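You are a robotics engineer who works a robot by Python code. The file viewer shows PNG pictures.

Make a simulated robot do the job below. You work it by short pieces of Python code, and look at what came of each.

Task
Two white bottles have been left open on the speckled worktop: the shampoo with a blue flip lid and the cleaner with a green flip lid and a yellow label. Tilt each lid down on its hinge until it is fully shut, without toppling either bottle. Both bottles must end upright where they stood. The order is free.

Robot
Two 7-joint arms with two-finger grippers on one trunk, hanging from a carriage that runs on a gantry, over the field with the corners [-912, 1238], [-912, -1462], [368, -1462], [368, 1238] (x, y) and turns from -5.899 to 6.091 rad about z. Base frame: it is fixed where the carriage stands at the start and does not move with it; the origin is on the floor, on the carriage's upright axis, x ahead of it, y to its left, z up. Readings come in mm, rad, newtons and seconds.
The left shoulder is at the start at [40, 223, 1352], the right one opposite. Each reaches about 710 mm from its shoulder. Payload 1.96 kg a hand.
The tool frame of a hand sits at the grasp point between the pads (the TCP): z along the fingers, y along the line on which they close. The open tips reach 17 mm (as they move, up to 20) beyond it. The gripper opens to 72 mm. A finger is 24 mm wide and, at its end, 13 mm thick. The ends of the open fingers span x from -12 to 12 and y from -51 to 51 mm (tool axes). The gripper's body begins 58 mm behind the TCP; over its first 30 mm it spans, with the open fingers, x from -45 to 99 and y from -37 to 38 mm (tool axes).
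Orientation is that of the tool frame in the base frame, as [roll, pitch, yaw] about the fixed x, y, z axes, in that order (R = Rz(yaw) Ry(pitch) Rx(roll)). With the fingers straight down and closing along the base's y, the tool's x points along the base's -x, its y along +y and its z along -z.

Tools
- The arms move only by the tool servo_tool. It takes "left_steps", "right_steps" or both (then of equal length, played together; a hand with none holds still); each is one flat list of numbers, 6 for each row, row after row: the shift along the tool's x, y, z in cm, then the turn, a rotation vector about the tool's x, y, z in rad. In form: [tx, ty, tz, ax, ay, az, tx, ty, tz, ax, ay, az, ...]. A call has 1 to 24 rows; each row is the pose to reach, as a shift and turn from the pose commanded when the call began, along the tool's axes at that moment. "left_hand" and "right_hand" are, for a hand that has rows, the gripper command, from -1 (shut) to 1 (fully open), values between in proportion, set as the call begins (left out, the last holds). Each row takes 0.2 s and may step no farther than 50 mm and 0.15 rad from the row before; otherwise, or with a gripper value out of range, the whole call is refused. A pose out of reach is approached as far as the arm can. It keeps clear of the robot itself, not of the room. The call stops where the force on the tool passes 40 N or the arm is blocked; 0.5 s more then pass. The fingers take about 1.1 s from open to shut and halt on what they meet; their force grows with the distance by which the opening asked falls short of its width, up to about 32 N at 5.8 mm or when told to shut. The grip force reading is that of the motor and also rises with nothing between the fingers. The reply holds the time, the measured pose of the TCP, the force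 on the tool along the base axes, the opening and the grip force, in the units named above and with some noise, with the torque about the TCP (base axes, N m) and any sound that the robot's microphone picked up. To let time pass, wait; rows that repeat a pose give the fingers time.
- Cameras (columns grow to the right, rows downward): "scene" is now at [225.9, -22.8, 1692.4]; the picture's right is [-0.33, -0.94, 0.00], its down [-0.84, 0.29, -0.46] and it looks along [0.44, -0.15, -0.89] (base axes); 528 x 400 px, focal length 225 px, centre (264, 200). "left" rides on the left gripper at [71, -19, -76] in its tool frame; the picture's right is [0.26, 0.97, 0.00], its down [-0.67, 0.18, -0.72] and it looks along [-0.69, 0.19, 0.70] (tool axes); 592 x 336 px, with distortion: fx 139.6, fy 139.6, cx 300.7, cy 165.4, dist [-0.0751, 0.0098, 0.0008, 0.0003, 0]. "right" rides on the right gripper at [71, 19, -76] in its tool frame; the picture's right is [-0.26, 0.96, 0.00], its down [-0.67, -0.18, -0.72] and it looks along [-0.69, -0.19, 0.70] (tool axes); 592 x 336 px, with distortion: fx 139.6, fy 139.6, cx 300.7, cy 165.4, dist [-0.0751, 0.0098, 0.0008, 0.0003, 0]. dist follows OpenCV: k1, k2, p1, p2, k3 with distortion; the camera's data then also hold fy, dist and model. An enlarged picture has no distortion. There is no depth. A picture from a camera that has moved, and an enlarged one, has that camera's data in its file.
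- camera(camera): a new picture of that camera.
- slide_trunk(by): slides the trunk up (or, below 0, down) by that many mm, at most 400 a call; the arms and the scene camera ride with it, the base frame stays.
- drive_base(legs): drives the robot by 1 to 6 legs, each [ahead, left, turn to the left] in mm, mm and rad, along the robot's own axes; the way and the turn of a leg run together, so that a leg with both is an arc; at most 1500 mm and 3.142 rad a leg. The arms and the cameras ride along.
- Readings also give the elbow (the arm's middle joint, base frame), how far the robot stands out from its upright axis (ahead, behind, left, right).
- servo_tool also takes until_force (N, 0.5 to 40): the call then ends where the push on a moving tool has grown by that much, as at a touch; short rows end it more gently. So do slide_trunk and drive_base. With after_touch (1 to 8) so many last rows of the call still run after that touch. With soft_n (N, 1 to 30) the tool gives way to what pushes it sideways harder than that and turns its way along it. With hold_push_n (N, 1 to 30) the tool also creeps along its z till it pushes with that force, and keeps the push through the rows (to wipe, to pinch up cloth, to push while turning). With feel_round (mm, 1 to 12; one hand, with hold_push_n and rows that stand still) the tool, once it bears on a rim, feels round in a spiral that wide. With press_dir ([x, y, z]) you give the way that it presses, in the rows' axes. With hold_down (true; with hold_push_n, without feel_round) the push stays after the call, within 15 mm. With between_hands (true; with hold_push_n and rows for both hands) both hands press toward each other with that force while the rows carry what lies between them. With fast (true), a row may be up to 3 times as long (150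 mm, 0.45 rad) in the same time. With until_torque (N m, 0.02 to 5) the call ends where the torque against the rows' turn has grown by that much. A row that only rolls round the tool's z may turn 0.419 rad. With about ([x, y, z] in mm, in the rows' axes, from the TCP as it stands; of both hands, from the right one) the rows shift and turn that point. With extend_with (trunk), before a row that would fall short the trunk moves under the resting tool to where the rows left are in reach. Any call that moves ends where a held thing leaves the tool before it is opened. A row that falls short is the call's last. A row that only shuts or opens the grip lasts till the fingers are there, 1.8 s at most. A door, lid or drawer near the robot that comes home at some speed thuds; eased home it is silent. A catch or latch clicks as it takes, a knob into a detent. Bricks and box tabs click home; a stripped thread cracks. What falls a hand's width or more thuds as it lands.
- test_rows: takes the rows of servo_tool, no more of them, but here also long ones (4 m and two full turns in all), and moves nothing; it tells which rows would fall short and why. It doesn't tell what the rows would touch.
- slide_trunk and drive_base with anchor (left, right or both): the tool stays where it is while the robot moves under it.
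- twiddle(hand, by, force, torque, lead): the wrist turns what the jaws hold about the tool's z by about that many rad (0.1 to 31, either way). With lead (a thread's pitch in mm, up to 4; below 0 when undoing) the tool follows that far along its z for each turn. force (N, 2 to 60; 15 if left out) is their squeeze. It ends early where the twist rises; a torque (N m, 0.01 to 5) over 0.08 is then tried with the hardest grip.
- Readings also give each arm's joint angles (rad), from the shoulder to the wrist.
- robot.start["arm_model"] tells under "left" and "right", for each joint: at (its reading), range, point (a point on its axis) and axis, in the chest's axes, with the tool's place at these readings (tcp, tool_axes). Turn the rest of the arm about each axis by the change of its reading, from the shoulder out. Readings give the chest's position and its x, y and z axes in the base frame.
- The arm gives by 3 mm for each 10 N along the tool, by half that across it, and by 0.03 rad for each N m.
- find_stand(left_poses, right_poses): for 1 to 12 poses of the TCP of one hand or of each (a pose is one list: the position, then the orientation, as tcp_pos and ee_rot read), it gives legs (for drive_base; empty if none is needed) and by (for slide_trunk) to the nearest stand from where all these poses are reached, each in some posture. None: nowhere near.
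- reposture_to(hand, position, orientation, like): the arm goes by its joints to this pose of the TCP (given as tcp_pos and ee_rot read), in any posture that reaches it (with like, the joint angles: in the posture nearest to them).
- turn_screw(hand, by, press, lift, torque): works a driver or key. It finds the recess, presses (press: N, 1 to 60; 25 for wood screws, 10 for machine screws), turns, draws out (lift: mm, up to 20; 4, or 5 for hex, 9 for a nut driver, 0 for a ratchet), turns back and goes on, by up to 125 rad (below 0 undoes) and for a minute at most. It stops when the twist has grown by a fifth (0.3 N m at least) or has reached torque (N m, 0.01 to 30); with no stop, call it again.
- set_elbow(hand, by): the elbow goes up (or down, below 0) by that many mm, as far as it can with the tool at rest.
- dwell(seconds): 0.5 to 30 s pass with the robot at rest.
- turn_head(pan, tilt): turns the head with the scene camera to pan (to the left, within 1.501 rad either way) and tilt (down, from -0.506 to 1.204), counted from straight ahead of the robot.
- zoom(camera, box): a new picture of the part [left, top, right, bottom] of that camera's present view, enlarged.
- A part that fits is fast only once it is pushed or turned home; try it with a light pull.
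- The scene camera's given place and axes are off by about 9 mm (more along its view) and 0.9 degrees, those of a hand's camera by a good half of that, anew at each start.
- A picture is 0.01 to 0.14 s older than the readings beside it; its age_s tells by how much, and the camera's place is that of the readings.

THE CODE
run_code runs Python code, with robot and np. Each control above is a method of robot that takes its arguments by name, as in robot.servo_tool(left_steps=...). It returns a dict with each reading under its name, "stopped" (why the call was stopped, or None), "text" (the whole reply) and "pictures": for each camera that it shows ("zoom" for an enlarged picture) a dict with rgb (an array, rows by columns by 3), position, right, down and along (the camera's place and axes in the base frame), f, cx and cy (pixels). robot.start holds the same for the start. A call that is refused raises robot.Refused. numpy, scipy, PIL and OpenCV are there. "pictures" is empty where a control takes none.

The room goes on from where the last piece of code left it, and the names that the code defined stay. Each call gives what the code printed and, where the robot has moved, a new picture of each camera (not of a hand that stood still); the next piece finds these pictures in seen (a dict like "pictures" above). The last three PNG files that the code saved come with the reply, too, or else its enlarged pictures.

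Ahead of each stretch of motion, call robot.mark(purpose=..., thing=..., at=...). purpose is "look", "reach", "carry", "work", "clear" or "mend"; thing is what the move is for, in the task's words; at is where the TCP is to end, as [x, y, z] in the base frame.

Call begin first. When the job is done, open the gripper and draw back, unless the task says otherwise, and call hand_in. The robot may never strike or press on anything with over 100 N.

Request:
begin()

```text
The code runs in /workdir/runs/start0.
time: 0.0
left_tcp_pos: [462.6, 234.2, 1302.0]
left_ee_rot: [3.14, 0.0, -3.142]
left_force: [0.9, -1.1, -0.4]
left_wrist_torque: [0.02, -0.01, -0.01]
left_grip_width: 72.0
left_grasp_force: 0.1
left_joint angles: [2.587, 0.003, -0.047, 1.428, -0.056, -1.159, 0.009]
left_elbow: [198.9, 226.3, 1558.8]
right_tcp_pos: [401.3, -136.4, 1347.2]
right_ee_rot: [-3.141, 0.0, -3.142]
right_force: [-0.2, -0.3, 1.0]
right_wrist_torque: [0.01, 0.01, 0.0]
right_grip_width: 72.0
right_grasp_force: 0.0
right_joint angles: [2.686, 0.108, 0.642, 1.531, 0.923, -1.129, -0.312]
right_elbow: [175.0, -233.4, 1576.6]
trunk travel left (down, up): [-675.0, 165.0]
robot x, y, heading: [-0.3, -2.3, 0.0]
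stands out: [507.0, 94.0, 286.0, 300.0]
chest position: [-1.1, -0.2, 1351.7]
chest axes: [[1.0, 0.0, 0.0], [0.0, 1.0, 0.0], [0.0, 0.0, 1.0]]
head pan, tilt: [-0.335, 1.089]
at 0 s; pictures: scene, right, left
```

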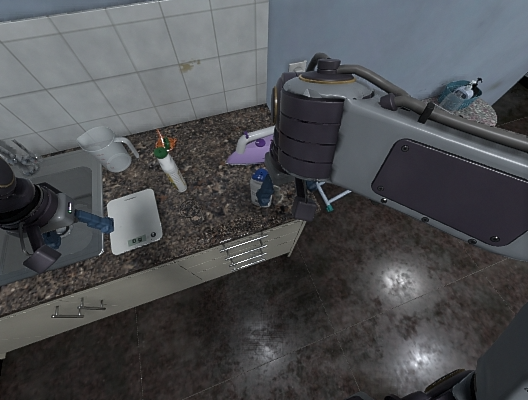

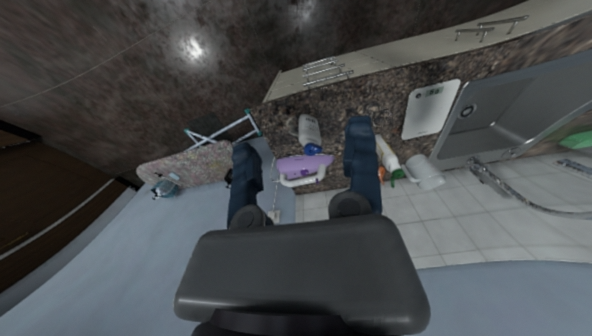

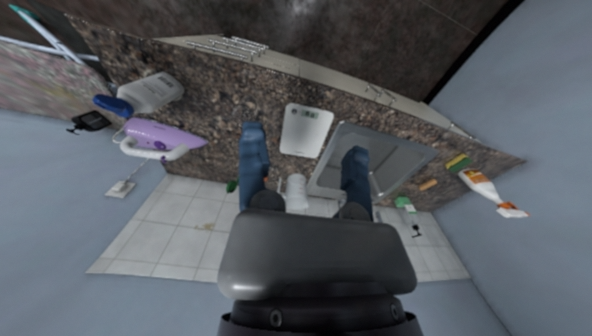

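```python
import numpy as np, cv2
from PIL import Image
print(robot.start.keys())
for k,v in robot.start['pictures'].items():
    print(k,{a:(b if a!='rgb' else b.shape) for a,b in v.items()})
print(robot.start['arm_model'])
def save(p,name):
    Image.fromarray(p['rgb']).save(name)
z1=robot.zoom(camera='scene',box=[130,115,230,205]); print(z1['text'])
z2=robot.zoom(camera='scene',box=[215,130,315,220])
z3=robot.zoom(camera='right',box=[270,100,370,190])
for z in (z1,z2,z3):
    print({a:(b if a!='rgb' else b.shape) for a,b in z['pictures']['zoom'].items()})
```

```text
dict_keys(['stopped', 'text', 'time', 'left_tcp_pos', 'left_ee_rot', 'left_force', 'left_wrist_torque', 'left_grip_width', 'left_grasp_force', 'left_joint angles', 'left_elbow', 'right_tcp_pos', 'right_ee_rot', 'right_force', 'right_wrist_torque', 'right_grip_width', 'right_grasp_force', 'right_joint angles', 'right_elbow', 'trunk travel left (down, up)', 'robot x, y, heading', 'stands out', 'chest position', 'chest axes', 'head pan, tilt', 'pictures', 'arm_model'])
scene {'position': array([ 225.9,  -22.8, 1692.4]), 'right': array([-0.3283, -0.9446,  0.    ]), 'down': array([-0.8373,  0.291 , -0.4628]), 'along': array([ 0.4372, -0.1519, -0.8865]), 'f': 224.9, 'cx': 264.0, 'cy': 200.0, 'age_s': 0.026, 'rgb': (400, 528, 3)}
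right {'position': array([ 330.7, -120.2, 1422.3]), 'right': array([0.2628, 0.9648, 0.0011]), 'down': array([ 0.6734, -0.1842,  0.716 ]), 'along': array([ 0.6909, -0.1874, -0.6982]), 'f': 139.6, 'cx': 300.7, 'cy': 165.4, 'fy': 139.6, 'dist': array([-0.0751,  0.0098,  0.0008,  0.0003,  0.    ]), 'model': 'radial', 'age_s': 0.029, 'rgb': (336, 592, 3)}
left {'position': array([ 391.2,  216.1, 1377.5]), 'right': array([-2.631e-01,  9.648e-01,  3.000e-04]), 'down': array([0.6739, 0.1836, 0.7157]), 'along': array([ 0.6904,  0.1885, -0.6984]), 'f': 139.6, 'cx': 300.7, 'cy': 165.4, 'fy': 139.6, 'dist': array([-0.0751,  0.0098,  0.0008,  0.0003,  0.    ]), 'model': 'radial', 'age_s': 0.032, 'rgb': (336, 592, 3)}
{'left': {'at': [2.58658, 0.00349, -0.04765, 1.42698, -0.05533, -1.15925, 0.00838], 'range': [[-1.15192, 2.96706], [-0.40143, 2.56563], [-2.56563, 2.56563], [0.03491, 2.51327], [-1.46608, 1.46608], [-2.00713, 2.00713], [-3.00197, 3.00197]], 'point': [[40.0, 157.9, 0.0], [40.0, 222.7, 0.0], [81.2, 223.0, 66.5], [200.9, 224.9, 206.9], [398.8, 234.5, 150.9], [462.4, 234.0, 123.1], [462.4, 234.0, 68.1]], 'axis': [[0.0, -1.0, 0.0], [-0.8499, 0.0, 0.527], [-0.527, -0.0036, -0.8499], [-0.0423, 0.9989, 0.0221], [0.3999, -0.0033, 0.9165], [-0.0083, -1.0, 0.0], [0.0, 0.0, 1.0]], 'slides': [False, False, False, False, False, False, False], 'tcp': [462.4, 234.0, -49.9], 'tool_axes': [[-1.0, 0.0, 0.0], [0.0, 1.0, 0.0], [0.0, 0.0, -1.0]]}, 'right': {'at': [2.68571, 0.10891, 0.64193, 1.53048, 0.92258, -1.12888, -0.31294], 'range': [[-1.15192, 2.96706], [-0.40143, 2.56563], [-2.56563, 2.56563], [0.03491, 2.51327], [-1.46608, 1.46608], [-2.00713, 2.00713], [-3.00197, 3.00197]], 'point': [[40.0, -157.9, 0.0], [40.0, -222.7, 0.0], [74.2, -231.2, 69.8], [174.8, -234.5, 224.4], [342.1, -117.7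, 196.9], [401.8, -137.0, 167.2], [401.8, -137.0, 112.2]], 'axis': [[0.0, -1.0, 0.0], [0.8979, 0.0, -0.4402], [0.4376, -0.1086, 0.8926], [-0.4993, 0.7962, 0.3417], [-0.4071, 0.1325, -0.9037], [-0.3083, -0.9513, -0.0006], [-0.0003, 0.0008, -1.0]], 'slides': [False, False, False, False, False, False, False], 'tcp': [401.8, -136.9, -5.8], 'tool_axes': [[-1.0, 0.0005, 0.0003], [0.0005, 1.0, 0.0008], [-0.0003, 0.0008, -1.0]]}}
4.45 times; it has an f, cx and cy of its own
{'position': array([ 225.9,  -22.8, 1692.4]), 'right': array([-0.3283, -0.9446,  0.    ]), 'down': array([-0.8373,  0.291 , -0.4628]), 'along': array([ 0.4372, -0.1519, -0.8865]), 'f': 999.8, 'cx': 637.3, 'cy': 377.8, 'age_s': 0.026, 'rgb': (400, 528, 3)}
{'position': array([ 225.9,  -22.8, 1692.4]), 'right': array([-0.3283, -0.9446,  0.    ]), 'down': array([-0.8373,  0.291 , -0.4628]), 'along': array([ 0.4372, -0.1519, -0.8865]), 'f': 999.8, 'cx': 259.6, 'cy': 311.1, 'age_s': 0.026, 'rgb': (400, 528, 3)}
{'position': array([ 330.7, -120.2, 1422.3]), 'right': array([0.2628, 0.9648, 0.0011]), 'down': array([ 0.6734, -0.1842,  0.716 ]), 'along': array([ 0.6909, -0.1874, -0.6982]), 'f': 502.2, 'cx': 223.2, 'cy': 244.2, 'age_s': 0.029, 'rgb': (335, 592, 3)}
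at 0 s; pictures: 002_zoom.png, 003_zoom.png, 004_zoom.png
```

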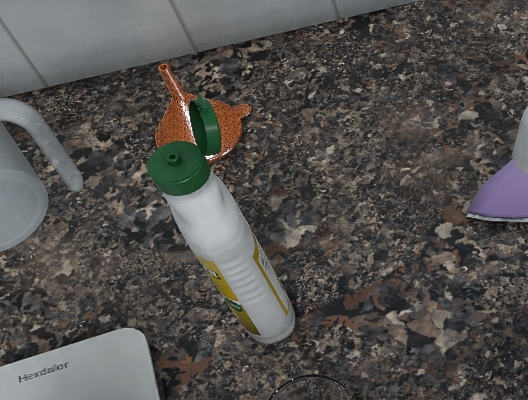

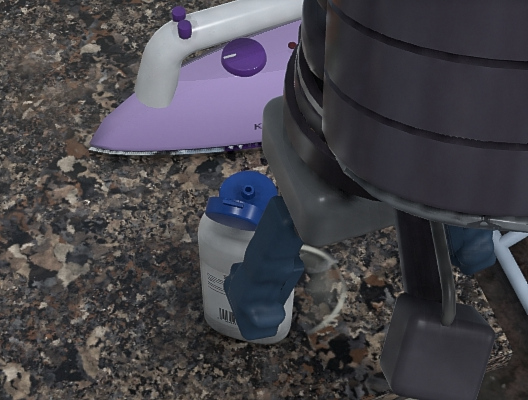

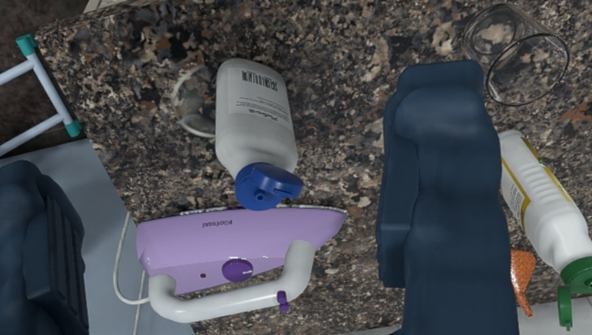

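```python
Z={}
def zm(name,cam,box):
    r=robot.zoom(camera=cam,box=box); p=r['pictures']['zoom']; Z[name]=p
    print(name,r['text'],{a:(np.round(b,3) if a!='rgb' else b.shape) for a,b in p.items()})
    return p
zm('s_g','scene',[140,125,200,170])
zm('s_b','scene',[235,155,295,200])
zm('r_b','right',[285,130,340,165])
```

```text
s_g 8.80 times; it has an f, cx and cy of its own {'position': array([ 225.9,  -22.8, 1692.4]), 'right': array([-0.328, -0.945,  0.   ]), 'down': array([-0.837,  0.291, -0.463]), 'along': array([ 0.437, -0.152, -0.886]), 'f': np.float64(1979.5), 'cx': np.float64(1091.2), 'cy': np.float64(662.0), 'age_s': np.float64(0.026), 'rgb': (400, 528, 3)}
s_b 8.80 times; it has an f, cx and cy of its own {'position': array([ 225.9,  -22.8, 1692.4]), 'right': array([-0.328, -0.945,  0.   ]), 'down': array([-0.837,  0.291, -0.463]), 'along': array([ 0.437, -0.152, -0.886]), 'f': np.float64(1979.5), 'cx': np.float64(255.2), 'cy': np.float64(398.0), 'age_s': np.float64(0.026), 'rgb': (400, 528, 3)}
r_b 9.44 times; it has an f, cx and cy of its own {'position': array([ 330.7, -120.2, 1422.3]), 'right': array([0.263, 0.965, 0.001]), 'down': array([ 0.673, -0.184,  0.716]), 'along': array([ 0.691, -0.187, -0.698]), 'f': np.float64(1317.8), 'cx': np.float64(182.7), 'cy': np.float64(338.5), 'age_s': np.float64(0.029), 'rgb': (335, 592, 3)}
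at 0 s; pictures: 005_zoom.png, 006_zoom.png, 007_zoom.png
```

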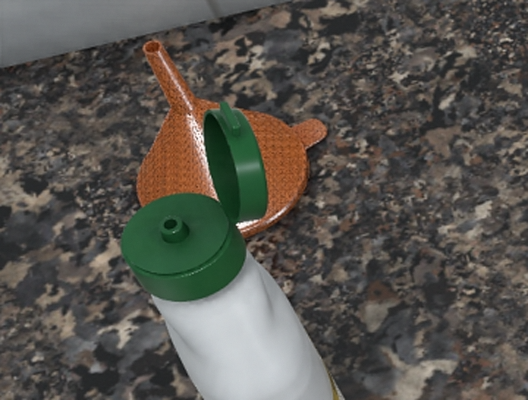

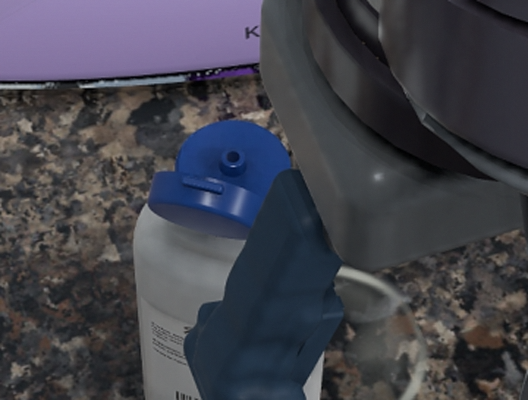

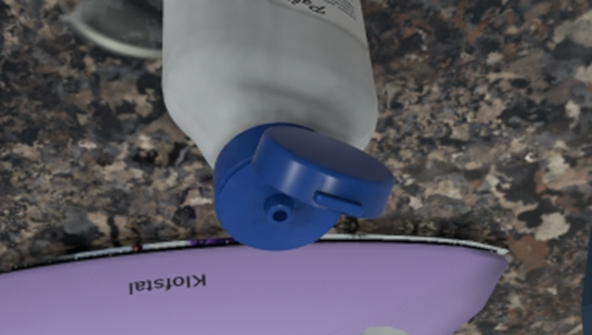

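```python
zm('r_g','right',[365,135,435,195])
zm('l_b','left',[85,60,205,135])
zm('l_g','left',[205,145,285,205])
```

```text
r_g 5.18 times; it has an f, cx and cy of its own {'position': array([ 330.7, -120.2, 1422.3]), 'right': array([0.263, 0.965, 0.001]), 'down': array([ 0.673, -0.184,  0.716]), 'along': array([ 0.691, -0.187, -0.698]), 'f': np.float64(723.3), 'cx': np.float64(-248.0), 'cy': np.float64(170.2), 'age_s': np.float64(0.029), 'rgb': (335, 592, 3)}
l_b 3.63 times; it has an f, cx and cy of its own {'position': array([ 391.2,  216.1, 1377.5]), 'right': array([-0.263,  0.965,  0.   ]), 'down': array([0.674, 0.184, 0.716]), 'along': array([ 0.69 ,  0.188, -0.698]), 'f': np.float64(506.7), 'cx': np.float64(935.7), 'cy': np.float64(449.7), 'age_s': np.float64(0.032), 'rgb': (335, 592, 3)}
l_g 5.35 times; it has an f, cx and cy of its own {'position': array([ 391.2,  216.1, 1377.5]), 'right': array([-0.263,  0.965,  0.   ]), 'down': array([0.674, 0.184, 0.716]), 'along': array([ 0.69 ,  0.188, -0.698]), 'f': np.float64(747.2), 'cx': np.float64(605.1), 'cy': np.float64(113.8), 'age_s': np.float64(0.032), 'rgb': (335, 592, 3)}
at 0 s; pictures: 008_zoom.png, 009_zoom.png, 010_zoom.png
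```

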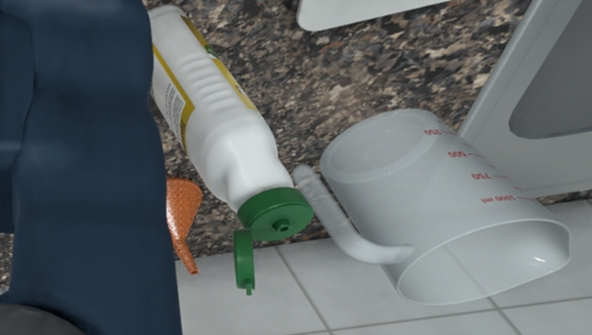

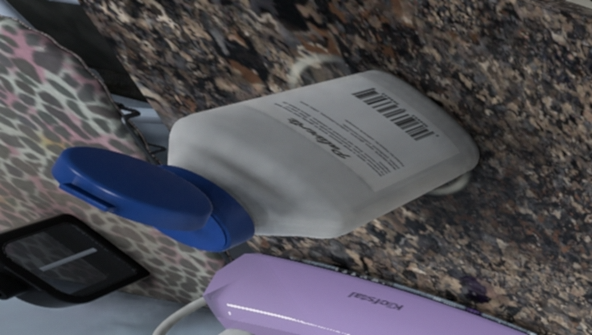

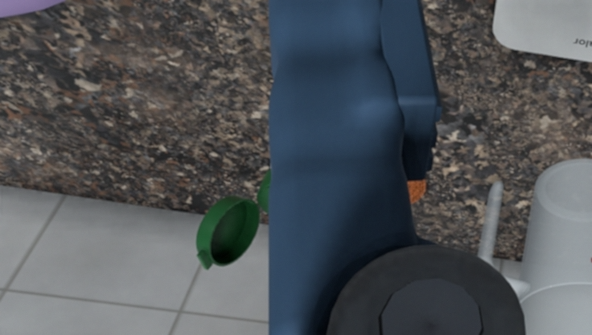

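```python
zm('s_all','scene',[100,110,330,280])
zm('r_all','right',[250,70,450,200])
zm('l_all','left',[70,30,330,210])
```

```text
s_all 2.30 times; it has an f, cx and cy of its own {'position': array([ 225.9,  -22.8, 1692.4]), 'right': array([-0.328, -0.945,  0.   ]), 'down': array([-0.837,  0.291, -0.463]), 'along': array([ 0.437, -0.152, -0.886]), 'f': np.float64(516.4), 'cx': np.float64(376.5), 'cy': np.float64(211.5), 'age_s': np.float64(0.026), 'rgb': (400, 528, 3)}
r_all 2.30 times; it has an f, cx and cy of its own {'position': array([ 330.7, -120.2, 1422.3]), 'right': array([0.263, 0.965, 0.001]), 'down': array([ 0.673, -0.184,  0.716]), 'along': array([ 0.691, -0.187, -0.698]), 'f': np.float64(320.9), 'cx': np.float64(163.6), 'cy': np.float64(247.8), 'age_s': np.float64(0.029), 'rgb': (335, 592, 3)}
l_all 1.60 times; it has an f, cx and cy of its own {'position': array([ 391.2,  216.1, 1377.5]), 'right': array([-0.263,  0.965,  0.   ]), 'down': array([0.674, 0.184, 0.716]), 'along': array([ 0.69 ,  0.188, -0.698]), 'f': np.float64(223.7), 'cx': np.float64(487.0), 'cy': np.float64(251.7), 'age_s': np.float64(0.032), 'rgb': (335, 592, 3)}
at 0 s; pictures: 011_zoom.png, 012_zoom.png, 013_zoom.png
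```

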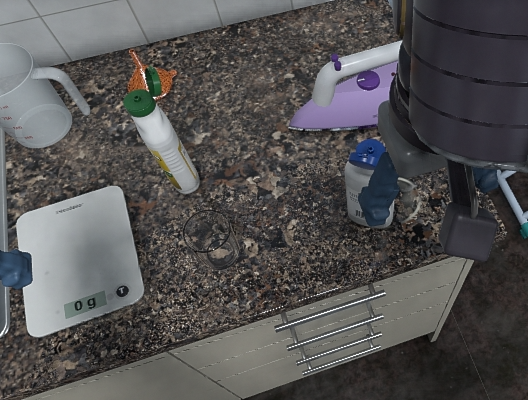

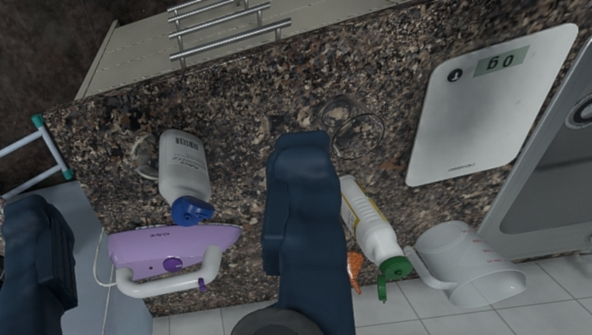

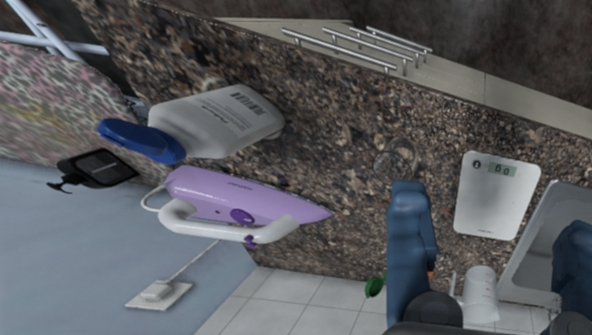

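```python
def ray(p,u,v):
    if 'dist' in p and p.get('dist') is not None:
        K=np.array([[p['f'],0,p['cx']],[0,p.get('fy',p['f']),p['cy']],[0,0,1.]])
        x,y=cv2.undistortPoints(np.array([[[u,v]]],float),K,np.array(p['dist']))[0,0]
    else:
        x=(u-p['cx'])/p['f']; y=(v-p['cy'])/p['f']
    d=p['right']*x+p['down']*y+p['along']
    return np.array(p['position'],float),d/np.linalg.norm(d)
def tri(*obs):
    A=np.zeros((3,3));b=np.zeros(3);R=[]
    for n,u,v in obs:
        o,d=ray(Z[n] if isinstance(n,str) else n,u,v);M=np.eye(3)-np.outer(d,d);A+=M;b+=M@o;R.append((o,M))
    X=np.linalg.solve(A,b)
    return np.round(X,1),[round(float(np.linalg.norm(M@(X-o))),1) for o,M in R]
def proj(p,X):
    if isinstance(p,str): p=Z[p]
    d=np.atleast_2d(X)-p['position']
    x=d@p['right']/(d@p['along']); y=d@p['down']/(d@p['along'])
    if p.get('dist') is not None:
        k1,k2,p1,p2,k3=p['dist']; r2=x*x+y*y; s=1+k1*r2+k2*r2*r2
        x,y=x*s+2*p1*x*y+p2*(r2+2*x*x), y*s+p1*(r2+2*y*y)+2*p2*x*y
    return np.c_[p['cx']+p['f']*x,p['cy']+p['f']*y]
def onz(n,u,v,z):
    o,d=ray(Z[n] if isinstance(n,str) else n,u,v); return np.round(o+d*(z-o[2])/d[2],1)
print('g nozzle',tri(('s_g',171,223),('r_g',283,228)))
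print('g tab',tri(('s_g',231,113),('r_g',249,291),('l_g',204,262)))
print('b nozzle',tri(('s_b',233,157),('r_b',280,213)))
print('b tab',tri(('s_b',203,184),('r_b',338,203),('l_b',85,198)))
print('iron tip',tri(('s_all',289,127),('r_all',241,229),('l_all',332,214)))
print('scale T',tri(('s_all',123,292),('r_all',454,75),('l_all',477,164)))
print('iron button',tri(('s_all',335,58),('r_all',202,288),('l_all',250,245)))
print('funnel tip',tri(('s_g',152,47),('r_g',193,272)))
```

```text
g nozzle (array([ 833.1,  151.3, 1079. ]), [0.3, 0.3])
g tab (array([ 803.4,   96.7, 1145.5]), [9.5, 3.3, 6.9])
b nozzle (array([ 668.2, -169.2, 1019.2]), [3.3, 3.3])
b tab (array([ 578.2, -135.1, 1133.8]), [8.5, 6.3, 2.8])
iron tip (array([827.3, -72.5, 910.8]), [12.6, 9.0, 4.2])
scale T (array([600.7, 256.1, 913.2]), [11.2, 6.2, 5.4])
iron button (array([ 836.2, -172.5, 1043.4]), [10.8, 7.4, 4.0])
funnel tip (array([1094.5,  184.8,  938.5]), [2.4, 2.4])
at 0 s; pictures: none, as the robot has not moved
```

```python
def zq(name,cam,box):
    r=robot.zoom(camera=cam,box=box); p=r['pictures']['zoom']; p['cam']=cam; Z[name]=p; return p
def rect(p,z,x0=450,x1=1150,y0=-350,y1=400,s=1.0):
    xs=np.arange(x1,x0,-s); ys=np.arange(y1,y0,-s)
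    Yg,Xg=np.meshgrid(ys,xs)
    P=np.stack([Xg,Yg,np.full_like(Xg,z)],-1).reshape(-1,3)
    uv=proj(p,P).reshape(*Xg.shape,2).astype(np.float32)
    im=cv2.remap(p['rgb'],uv[...,0]-0.5,uv[...,1]-0.5,cv2.INTER_CUBIC,borderValue=0)
    return im
for n in ['s_g','s_b','s_all']: Z[n]['cam']='scene'
for n in ['r_g','r_b','r_all']: Z[n]['cam']='right'
for n in ['l_g','l_b','l_all']: Z[n]['cam']='left'
ims=[rect(Z[n],905) for n in ['s_all','r_all','l_all']]
for i,im in enumerate(ims): Image.fromarray(im).save(f'rect{i}.png')
```

```text
at 0 s; pictures: rect0.png, rect1.png, rect2.png
```

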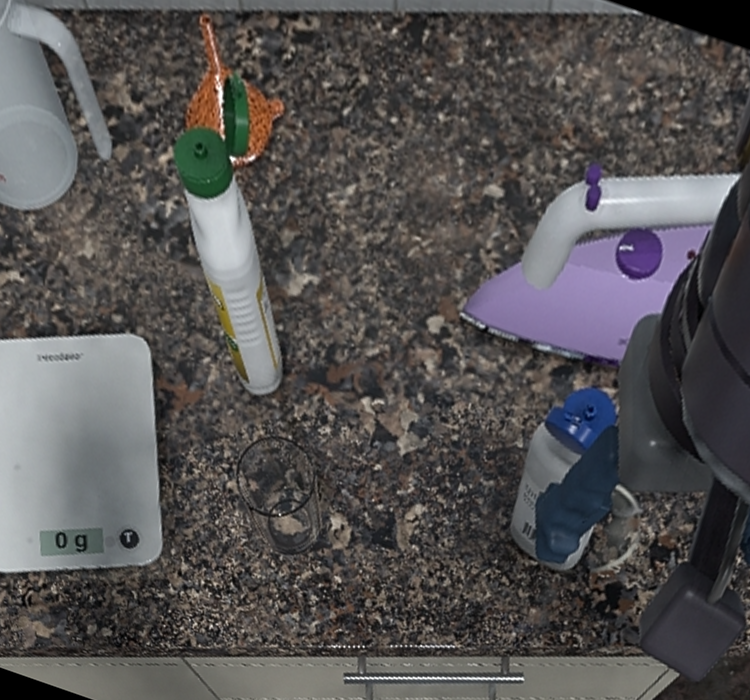

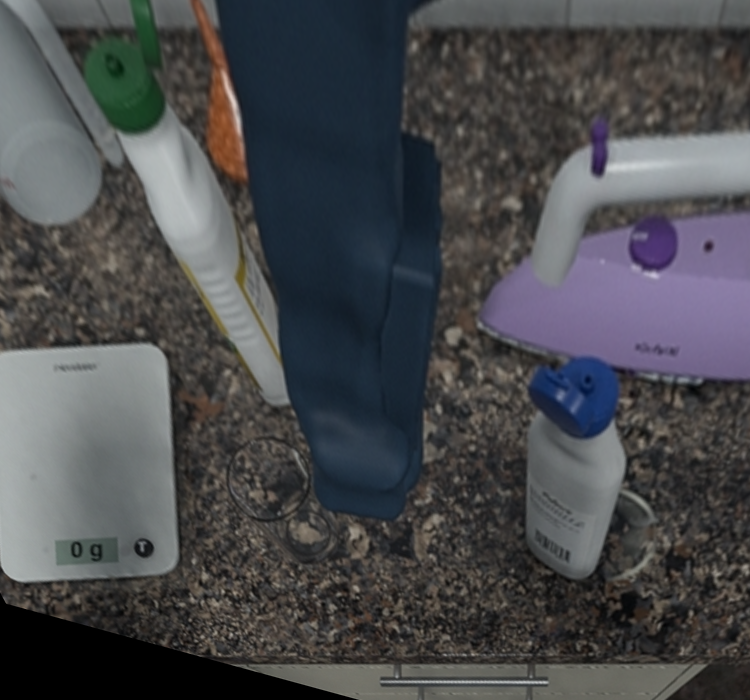

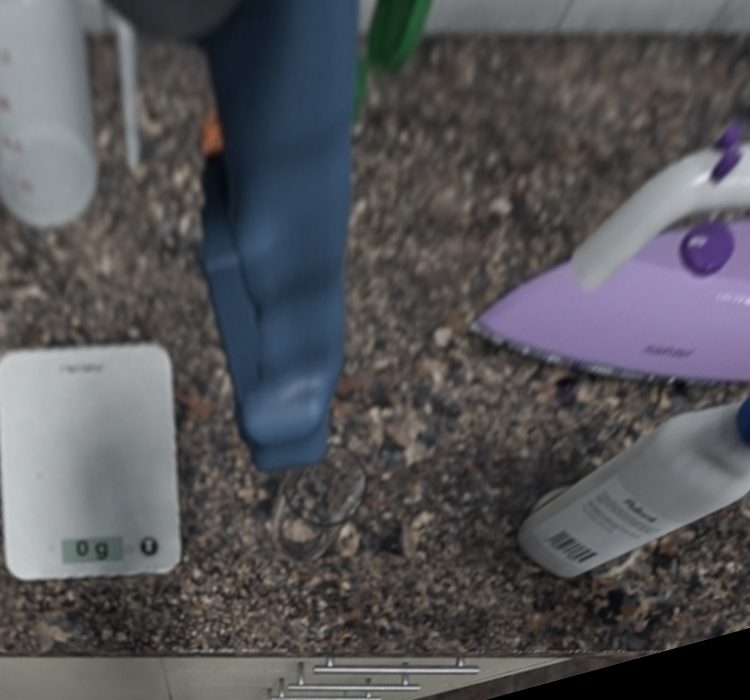

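```python
from scipy.optimize import least_squares
from scipy.spatial.transform import Rotation as Rot
def gray(im,sig): 
    g=cv2.cvtColor(im,cv2.COLOR_RGB2GRAY).astype(np.float32)
    return cv2.GaussianBlur(g,(0,0),sig)-cv2.GaussianBlur(g,(0,0),10)
def match(na,nb,z=905,h=24,S=34,step=24,thr=0.72,sa=2.2,sb=1.5):
    A=gray(rect(Z[na],z),sa);B=gray(rect(Z[nb],z),sb);out=[]
    for r in range(h+S,700-h-S,step):
        for c in range(h+S,750-h-S,step):
            t=A[r-h:r+h+1,c-h:c+h+1]
            m=cv2.matchTemplate(B[r-h-S:r+h+S+1,c-h-S:c+h+S+1],t,cv2.TM_CCOEFF_NORMED)
            _,mx,_,(j,i)=cv2.minMaxLoc(m)
            if mx>thr and 0<i<2*S and 0<j<2*S:
                m2=m.copy(); m2[max(0,i-6):i+7,max(0,j-6):j+7]=0
                if m2.max()>mx-0.2: continue
                di=(m[i-1,j]-m[i+1,j])/(2*(m[i-1,j]-2*mx+m[i+1,j])); dj=(m[i,j-1]-m[i,j+1])/(2*(m[i,j-1]-2*mx+m[i,j+1]))
                Pa=np.array([1150-r,400-c,z]);Pb=np.array([1150-(r+i+di-S),400-(c+j+dj-S),z])
                out.append((na,proj(na,Pa)[0],nb,proj(nb,Pb)[0],Pa,Pb-Pa,mx))
    return out
M=[]
for a,b,sa,sb in [('s_all','r_all',2.2,1.2),('s_all','l_all',2.5,1.0),('r_all','l_all',1.6,1.0)]:
    m=match(a,b,sa=sa,sb=sb); print(a,b,len(m),np.median([x[5] for x in m],0)); M+=m
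def corr(p,prm):
    # prm: 3 shift (camera axes), 3 rotvec (camera axes)
    Rm=np.c_[p['right'],p['down'],p['along']]
    q=dict(p); q['position']=p['position']+Rm@prm[:3]; R2=Rm@Rot.from_rotvec(prm[3:]).as_matrix()
    q['right'],q['down'],q['along']=R2.T; return q
cams=['scene','right','left']
def unpack(x): return {c:x[6*i:6*i+6] for i,c in enumerate(cams)},x[18]
def planept(p,uv,z):
    o,d=ray(p,*uv); return o+d*(z-o[2])/d[2]
pts3=[[('s_all',289,127),('r_all',241,229),('l_all',332,214)],
      [('s_all',123,292),('r_all',454,75),('l_all',477,164)],
      [('s_g',171,223),('r_g',283,228)],[('s_g',231,113),('r_g',249,291),('l_g',204,262)],
      [('s_b',203,184),('r_b',338,203),('l_b',85,198)],[('s_b',233,157),('r_b',280,213)],[('s_g',152,47),('r_g',193,272)]]
def res(x):
    C,z=unpack(x);Q={n:corr(Z[n],C[Z[n]['cam']]) for n in Z};r=[]
    for na,ua,nb,ub,*_ in M:
        r+=list((planept(Q[na],ua,z)-planept(Q[nb],ub,z))[:2]/1.5)
    for ob in pts3:
        A=np.zeros((3,3));b=np.zeros(3);R=[]
        for n,u,v in ob:
            o,d=ray(Q[n],u,v);Mm=np.eye(3)-np.outer(d,d);A+=Mm;b+=Mm@o;R.append((o,Mm))
        X=np.linalg.solve(A,b)
        for o,Mm in R: r+=list(Mm@(X-o)/1.0)
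    r+=list(C['scene'][:3]/[5,5,8])+list(C['scene'][3:]/0.009)
    for c in ('right','left'): r+=list(C[c][:3]/3)+list(C[c][3:]/0.005)
    return np.array(r)
x0=np.zeros(19);x0[18]=905
sol=least_squares(res,x0,loss='soft_l1',x_scale=np.r_[np.tile([1,1,1,.002,.002,.002],3),1])
C,zt=unpack(sol.x);print(C,zt,np.median(np.abs(sol.fun)))
Q={n:corr(Z[n],C[Z[n]['cam']]) for n in Z}
for ob in pts3: print(ob[0],tri(*[(Q[n],u,v) for n,u,v in ob]))
```

```text
s_all r_all 253 [ -9.98577881 -17.88378906   0.        ]
s_all l_all 321 [-11.5435791   -8.19366455   0.        ]
r_all l_all 226 [ 1.16967773 10.63691711  0.        ]
{'scene': array([-1.50656959e+01,  3.90537581e+00,  2.58570610e+02,  1.52848765e-03,
        9.12126116e-03, -9.26472173e-04]), 'right': array([ 6.63753353e+01,  8.57039262e+00,  7.03466591e-01, -9.86835234e-04,
        8.83754529e-04,  1.29969909e-03]), 'left': array([-2.16400738e+02, -2.97085823e+01, -9.65723090e+01,  1.51419640e-03,
        1.87618946e-03,  8.63711588e-04])} 1362.9757708605116 0.023862285805925865
('s_all', 289, 127) (array([ 415.7,  -52.8, 1364.7]), [0.3, 0.2, 0.1])
('s_all', 123, 292) (array([ 387.7,  -11.8, 1364.7]), [0.0, 0.0, 0.0])
('s_g', 171, 223) (array([ 411.6,  -27.1, 1389.2]), [0.1, 0.1])
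('s_g', 231, 113) (array([ 412.3,  -31.7, 1394.1]), [0.1, 0.1, 0.0])
('s_b', 203, 184) (array([ 384.4,  -60.4, 1392.9]), [0.0, 0.2, 0.1])
('s_b', 233, 157) (array([ 388.7,  -63.1, 1387.5]), [0.1, 0.1])
('s_g', 152, 47) (array([ 441. ,  -23.6, 1373.6]), [0.0, 0.0])
at 0 s; pictures: none, as the robot has not moved
```

```python
def rays(p,uv):
    uv=np.atleast_2d(np.array(uv,float))
    if p.get('dist') is not None:
        K=np.array([[p['f'],0,p['cx']],[0,p.get('fy',p['f']),p['cy']],[0,0,1.]])
        xy=cv2.undistortPointsIter(uv[:,None,:],K,np.array(p['dist']),None,None,(3,50,1e-9))[:,0]
    else: xy=(uv-[p['cx'],p['cy']])/p['f']
    d=xy[:,:1]*p['right']+xy[:,1:]*p['down']+p['along']
    return d/np.linalg.norm(d,axis=1,keepdims=True)
groups={}
for na,ua,nb,ub,*_ in M: groups.setdefault((na,nb),[]).append(np.r_[ua,ub])
groups={k:np.array(v) for k,v in groups.items()}
def soft(r): return np.sign(r)*np.sqrt(2*(np.sqrt(1+r*r)-1))
def res(x):
    C,z=unpack(x);Q={n:corr(Z[n],C[Z[n]['cam']]) for n in Z};r=[]
    for (na,nb),g in groups.items():
        da=rays(Q[na],g[:,:2]);db=rays(Q[nb],g[:,2:]);oa=Q[na]['position'];ob=Q[nb]['position']
        Pa=oa+da*((z-oa[2])/da[:,2:]);Pb=ob+db*((z-ob[2])/db[:,2:])
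        sc=np.linalg.norm(Pb-ob,axis=1,keepdims=True)/700
        r+=list(0.5*soft(((Pa-Pb)[:,:2]/sc/1.0).ravel()))
    for ob in pts3:
        A=np.zeros((3,3));b=np.zeros(3);R=[]
        for n,u,v in ob:
            o,d=ray(Q[n],u,v);Mm=np.eye(3)-np.outer(d,d);A+=Mm;b+=Mm@o;R.append((o,Mm))
        X=np.linalg.solve(A,b)
        for o,Mm in R: r+=list(soft(Mm@(X-o)/np.linalg.norm(X-o)*700))
    r+=list(C['scene'][:3]/[5,5,8])+list(C['scene'][3:]/0.009)
    for c in ('right','left'): r+=list(C[c][:3]/3)+list(C[c][3:]/0.005)
    return np.array(r)
sol=least_squares(res,x0,x_scale=np.r_[np.tile([1,1,1,.002,.002,.002],3),1])
np.set_printoptions(suppress=True,precision=4,linewidth=150)
C,zt=unpack(sol.x);print(C,zt,np.median(np.abs(sol.fun)))
print(np.sqrt(np.diag(np.linalg.inv(sol.jac.T@sol.jac))))
Q={n:corr(Z[n],C[Z[n]['cam']]) for n in Z}
for ob in pts3: print(ob[0],tri(*[(Q[n],u,v) for n,u,v in ob]))
```

```text
{'scene': array([ 4.6666,  4.3758,  0.7975,  0.0023,  0.0138, -0.0015]), 'right': array([ 1.0073,  0.4759,  3.353 ,  0.0012, -0.0017, -0.0005]), 'left': array([ 1.1433,  1.4588, -2.5533,  0.0009,  0.001 , -0.0002])} 887.494801420378 0.07196601746107315
[2.4487 2.2104 3.8163 0.0021 0.0024 0.0029 2.574  2.0563 2.1128 0.0016 0.0026 0.0025 2.6954 2.1085 2.3082 0.0016 0.0025 0.0025 6.2155]
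('s_all', 289, 127) (array([831.8, -79.9, 902.2]), [2.4, 2.0, 0.6])
('s_all', 123, 292) (array([602.6, 253. , 903.7]), [0.3, 0.1, 0.1])
('s_g', 171, 223) (array([ 797.6,  129.5, 1102.7]), [0.5, 0.5])
('s_g', 231, 113) (array([ 803.8,   91.9, 1142.2]), [0.3, 0.7, 0.8])
('s_b', 203, 184) (array([ 577.5, -141. , 1131.7]), [0.1, 0.5, 0.4])
('s_b', 233, 157) (array([ 611.8, -163.4, 1089.8]), [0.4, 0.4])
('s_g', 152, 47) (array([1036. ,  157.5,  975.5]), [0.1, 0.1])
at 0 s; pictures: none, as the robot has not moved
```

```python
def big(n,k=2,name=None,pts=None,box=None):
    p=Q[n] if isinstance(n,str) else n
    im=cv2.resize(p['rgb'],None,fx=k,fy=k,interpolation=cv2.INTER_CUBIC)
    if pts is not None:
        for P,col in pts:
            for u,v in proj(p,P):
                if abs(u)<5000 and abs(v)<5000: cv2.circle(im,(int(round(u*k-.5)),int(round(v*k-.5))),1,col,-1)
    if box is not None: im=im[box[1]*k:box[3]*k,box[0]*k:box[2]*k]
    if name: Image.fromarray(im).save(name)
    return im
def circ(c,u,v,r,n=72):
    t=np.linspace(0,2*np.pi,n,endpoint=False); return np.array(c)+r*(np.outer(np.cos(t),u)+np.outer(np.sin(t),v))
def capmodel(m):
    # cx,cy,ztop(deck),R,Hcap,phi(dir to hinge),theta(open angle),Hlid,dh(hinge dist),hz(hinge height over deck)
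    cx,cy,z,R,Hc,phi,th,Hl,dh,hz=m
    c=np.array([cx,cy,z]);e=np.array([np.cos(phi),np.sin(phi),0]);up=np.array([0,0,1.]);a=np.cross(up,e)
    H=c+dh*e+hz*up
    u=-e*np.cos(th)+up*np.sin(th); n=e*np.sin(th)+up*np.cos(th)
    lc=H+u*dh-n*hz
    return dict(top=circ(c,e,a,R),bot=circ(c-Hc*up,e,a,R),l0=circ(lc,u,a,R),l1=circ(lc+n*Hl,u,a,R),H=H,u=u,n=n,a=a,e=e,c=c,lc=lc)
def mask(p,col):
    im=cv2.GaussianBlur(p['rgb'],(0,0),1).astype(float);r,g,b=im[...,0],im[...,1],im[...,2]
    if col=='g': m=(g>1.35*r+3)&(g>1.15*b)
    else: m=(b>1.9*r+3)&(b>1.5*g)
    m=cv2.morphologyEx(m.astype(np.uint8),cv2.MORPH_OPEN,np.ones((3,3)))
    return m
rows=[]
for n,c in [('s_g','g'),('r_g','g'),('l_g','g'),('s_b','b'),('r_b','b'),('l_b','b')]:
    m=mask(Q[n],c); im=Q[n]['rgb'].copy(); cs,_=cv2.findContours(m,cv2.RETR_EXTERNAL,cv2.CHAIN_APPROX_NONE); cv2.drawContours(im,cs,-1,(255,255,0),1)
    o=np.zeros((400,592,3),np.uint8);o[:im.shape[0],:im.shape[1]]=im; rows.append(o)
Image.fromarray(np.vstack([np.hstack(rows[:3]),np.hstack(rows[3:])])).save('m.png')
```

```text
at 0 s; pictures: m.png
```

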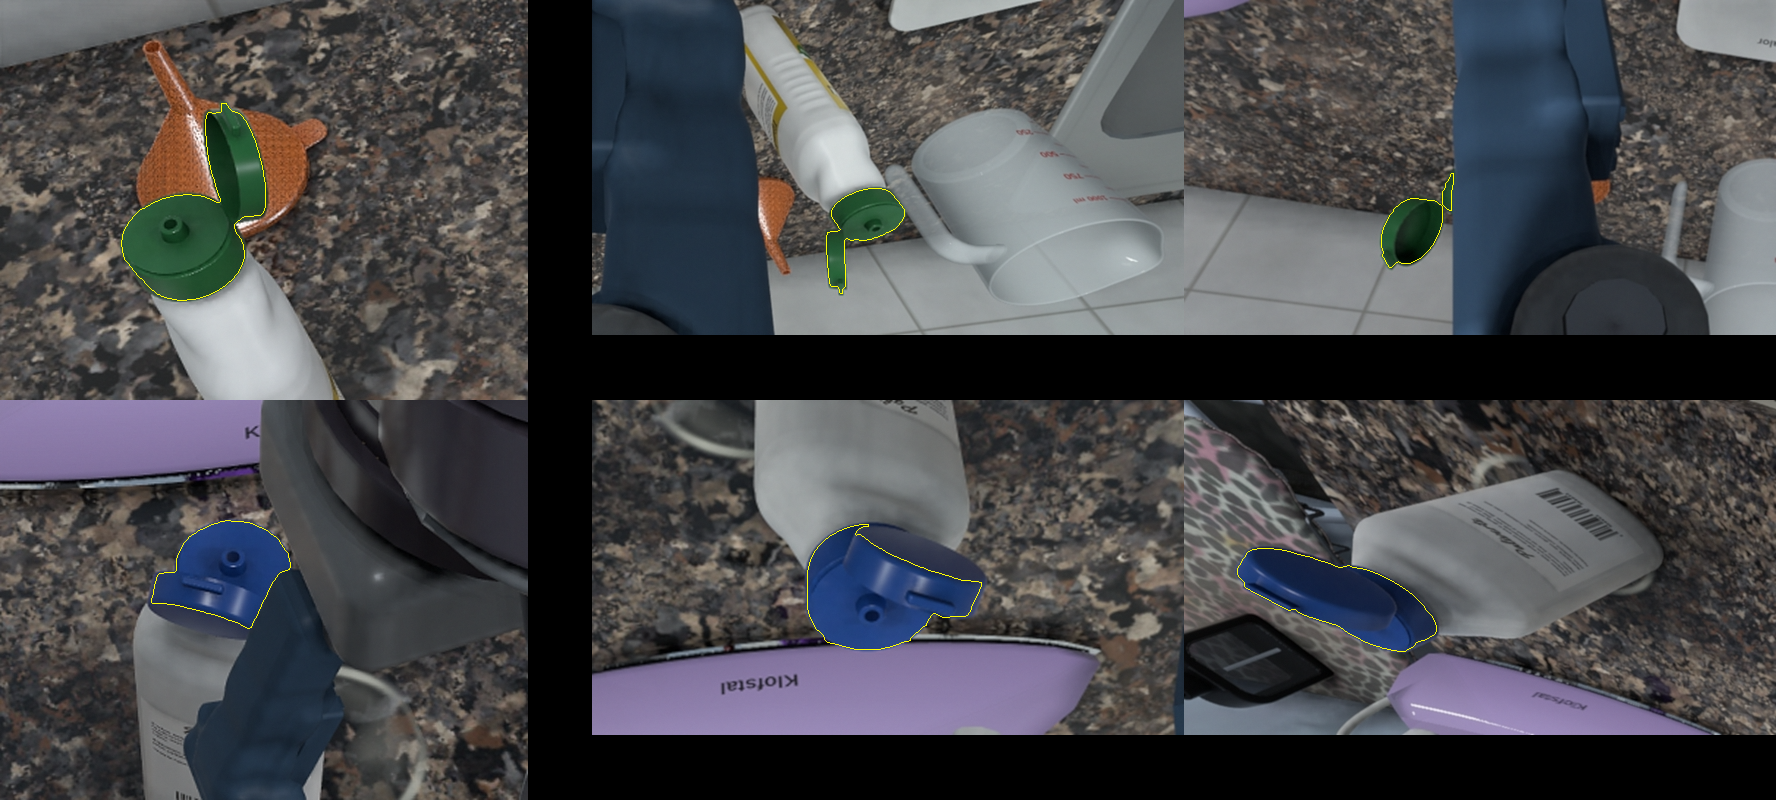

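```python
from scipy.spatial import ConvexHull
def mask(p,col):
    im=cv2.GaussianBlur(p['rgb'],(0,0),1).astype(float);r,g,b=im[...,0],im[...,1],im[...,2]
    if col=='g': m=(g>1.35*r+3)&(g>1.15*b)
    else: m=(b>1.35*r+6)&(b>1.35*g+4)&(r<g*1.05+2)
    m=cv2.morphologyEx(m.astype(np.uint8),cv2.MORPH_OPEN,np.ones((3,3)))
    n,l,st,_=cv2.connectedComponentsWithStats(m); k=1+np.argmax(st[1:,4]); return (l==k).astype(np.uint8)
def contour(p,col,excl=None,step=4):
    m=mask(p,col); cs,_=cv2.findContours(m,cv2.RETR_EXTERNAL,cv2.CHAIN_APPROX_NONE); c=max(cs,key=len)[::step,0].astype(float)+0.5
    if excl: c=c[~excl(c[:,0],c[:,1])]
    return c
def sd(P,c):
    h=ConvexHull(P).equations; return (c@h[:,:2].T+h[:,2]).max(1)
def capres(m,obs):
    md=capmodel(m);r=[]
    for p,c in obs:
        d=np.minimum(sd(proj(p,np.r_[md['top'],md['bot']]),c),sd(proj(p,np.r_[md['l0'],md['l1']]),c))+0.5
        r+=list(soft(d/p['f']*np.linalg.norm(md['c']-p['position'])/0.3))
    return np.array(r)
obsg=[(Q['s_g'],contour(Q['s_g'],'g',lambda u,v:v<112)),(Q['r_g'],contour(Q['r_g'],'g',lambda u,v:v>286,2)),(Q['l_g'],contour(Q['l_g'],'g',lambda u,v:(u>257)|((v>250)&(u<215)),2))]
obsb=[(Q['s_b'],contour(Q['s_b'],'b',lambda u,v:(u>235)&(v>160))),(Q['r_b'],contour(Q['r_b'],'b')),(Q['l_b'],contour(Q['l_b'],'b'))]
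mg0=[797.6,129.5,1097,20,18,np.radians(-81),np.radians(110),9,21,0]
mb0=[611.8,-163.4,1084,20,18,np.radians(147),np.radians(110),9,21,0]
def fitcap(m0,obs,noz):
    f=lambda m:np.r_[capres(m,obs),(m[:2]-noz[:2])/0.5,(m[9])/1.0,(m[8]-m[3]-1)/1.0]
    s=least_squares(f,m0,x_scale=[1,1,1,1,1,.03,.03,1,1,1]); m=s.x
    print(np.round(m,1),np.degrees(m[5:7]),np.median(np.abs(s.fun))); return m
mg=fitcap(mg0,obsg,np.array([797.6,129.5]));mb=fitcap(mb0,obsb,np.array([611.8,-163.4]))
def ov(p,m,k=1):
    md=capmodel(m); return big(p,k,pts=[(md['top'],(255,255,0)),(md['bot'],(255,128,0)),(md['l0'],(255,0,0)),(md['l1'],(255,0,255))])
rows=[]
for n,m in [('s_g',mg),('r_g',mg),('l_g',mg),('s_b',mb),('r_b',mb),('l_b',mb)]:
    im=ov(n,m);o=np.zeros((400,592,3),np.uint8);o[:im.shape[0],:im.shape[1]]=im; rows.append(o)
Image.fromarray(np.vstack([np.hstack(rows[:3]),np.hstack(rows[3:])])).save('m.png')
```

```text
[ 794.9  129.  1100.    19.5   15.2   -1.4    1.9    9.4   21.     1.4] [-78.878  109.9203] 0.8936240822711977
[ 609.3 -163.2 1087.9   20.9   15.     2.5    2.    10.6   20.4    3.2] [145.2543 114.202 ] 1.1968668160901204
at 0 s; pictures: m.png
```

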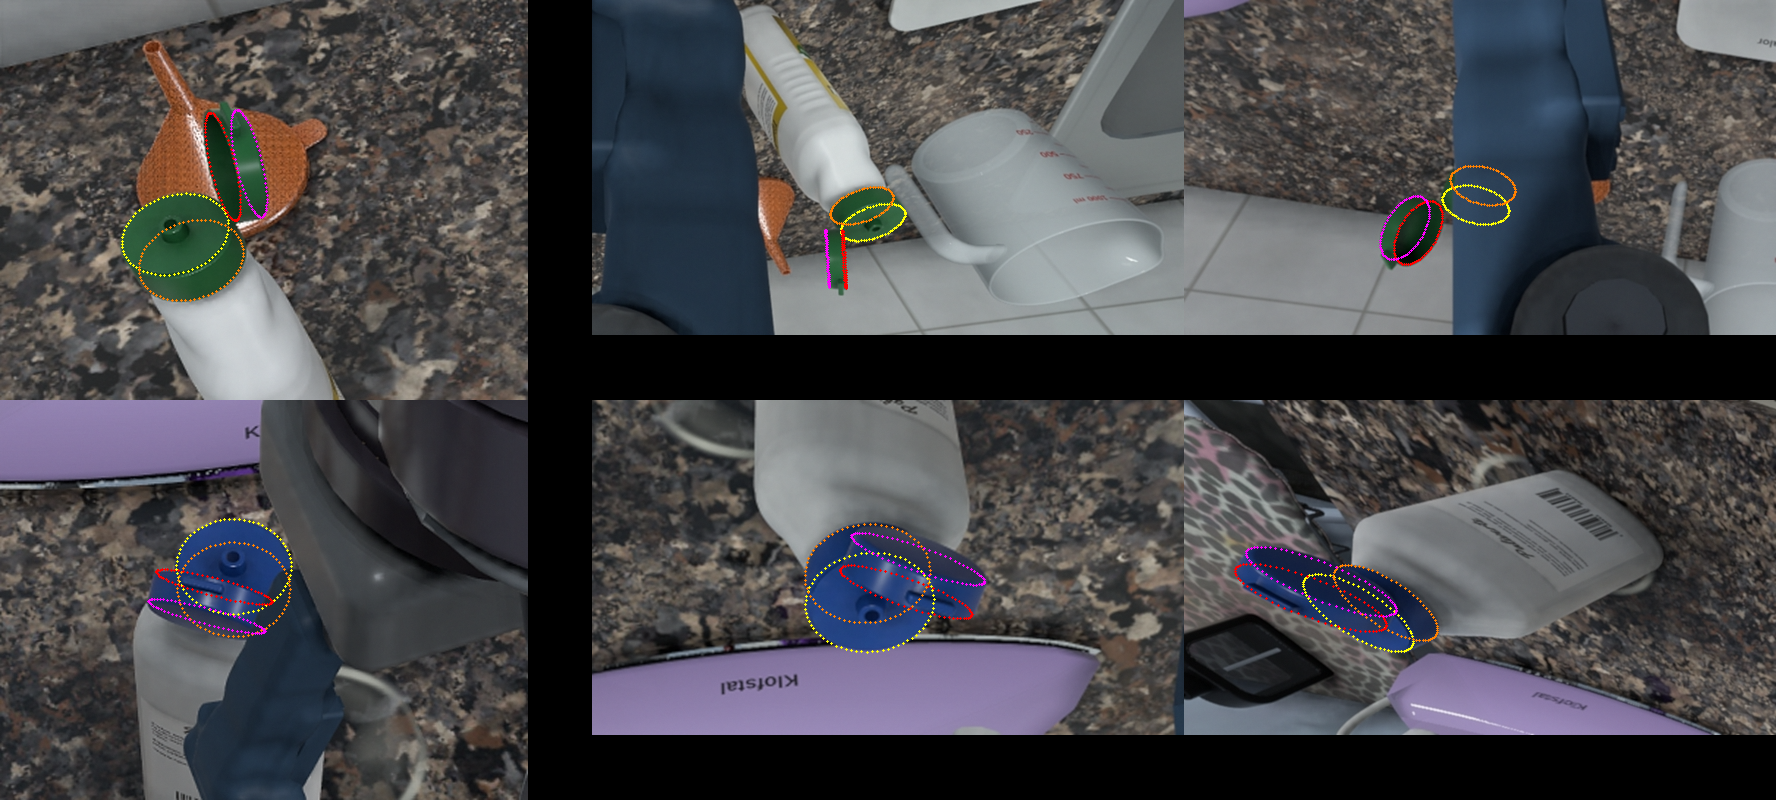

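```python
for n,cam,box in [('s_G','scene',[135,125,215,205]),('s_gl','scene',[165,185,225,235]),('r_gl','right',[350,95,400,135]),('l_gl','left',[215,85,275,135]),('r_B','right',[275,105,345,165]),('s_B','scene',[235,160,295,215])]:
    zq(n,cam,box); Q[n]=corr(Z[n],C[cam])
def grid(n,k=2,st=50):
    im=big(n,k)
    for u in range(0,im.shape[1]//k,st):
        cv2.line(im,(u*k,0),(u*k,8),(255,255,0),1); cv2.putText(im,str(u),(u*k+2,20),0,0.4,(255,255,0))
    for v in range(0,im.shape[0]//k,st):
        cv2.line(im,(0,v*k),(8,v*k),(255,255,0),1); cv2.putText(im,str(v),(10,v*k+4),0,0.4,(255,255,0))
    return im
def tile(ims,cols=2):
    h=max(i.shape[0] for i in ims);w=max(i.shape[1] for i in ims);rows=-(-len(ims)//cols)
    o=np.zeros((h*rows,w*cols,3),np.uint8)
    for k,i in enumerate(ims): o[k//cols*h:k//cols*h+i.shape[0],k%cols*w:k%cols*w+i.shape[1]]=i
    return o
Image.fromarray(tile([grid(n,1) for n in ['s_gl','r_gl','l_gl']],3)).save('a.png')
Image.fromarray(grid('s_G')).save('b.png')
Image.fromarray(tile([grid(n,1) for n in ['s_B','r_B','l_b']],3)).save('c.png')
```

```text
at 0 s; pictures: a.png, b.png, c.png
```

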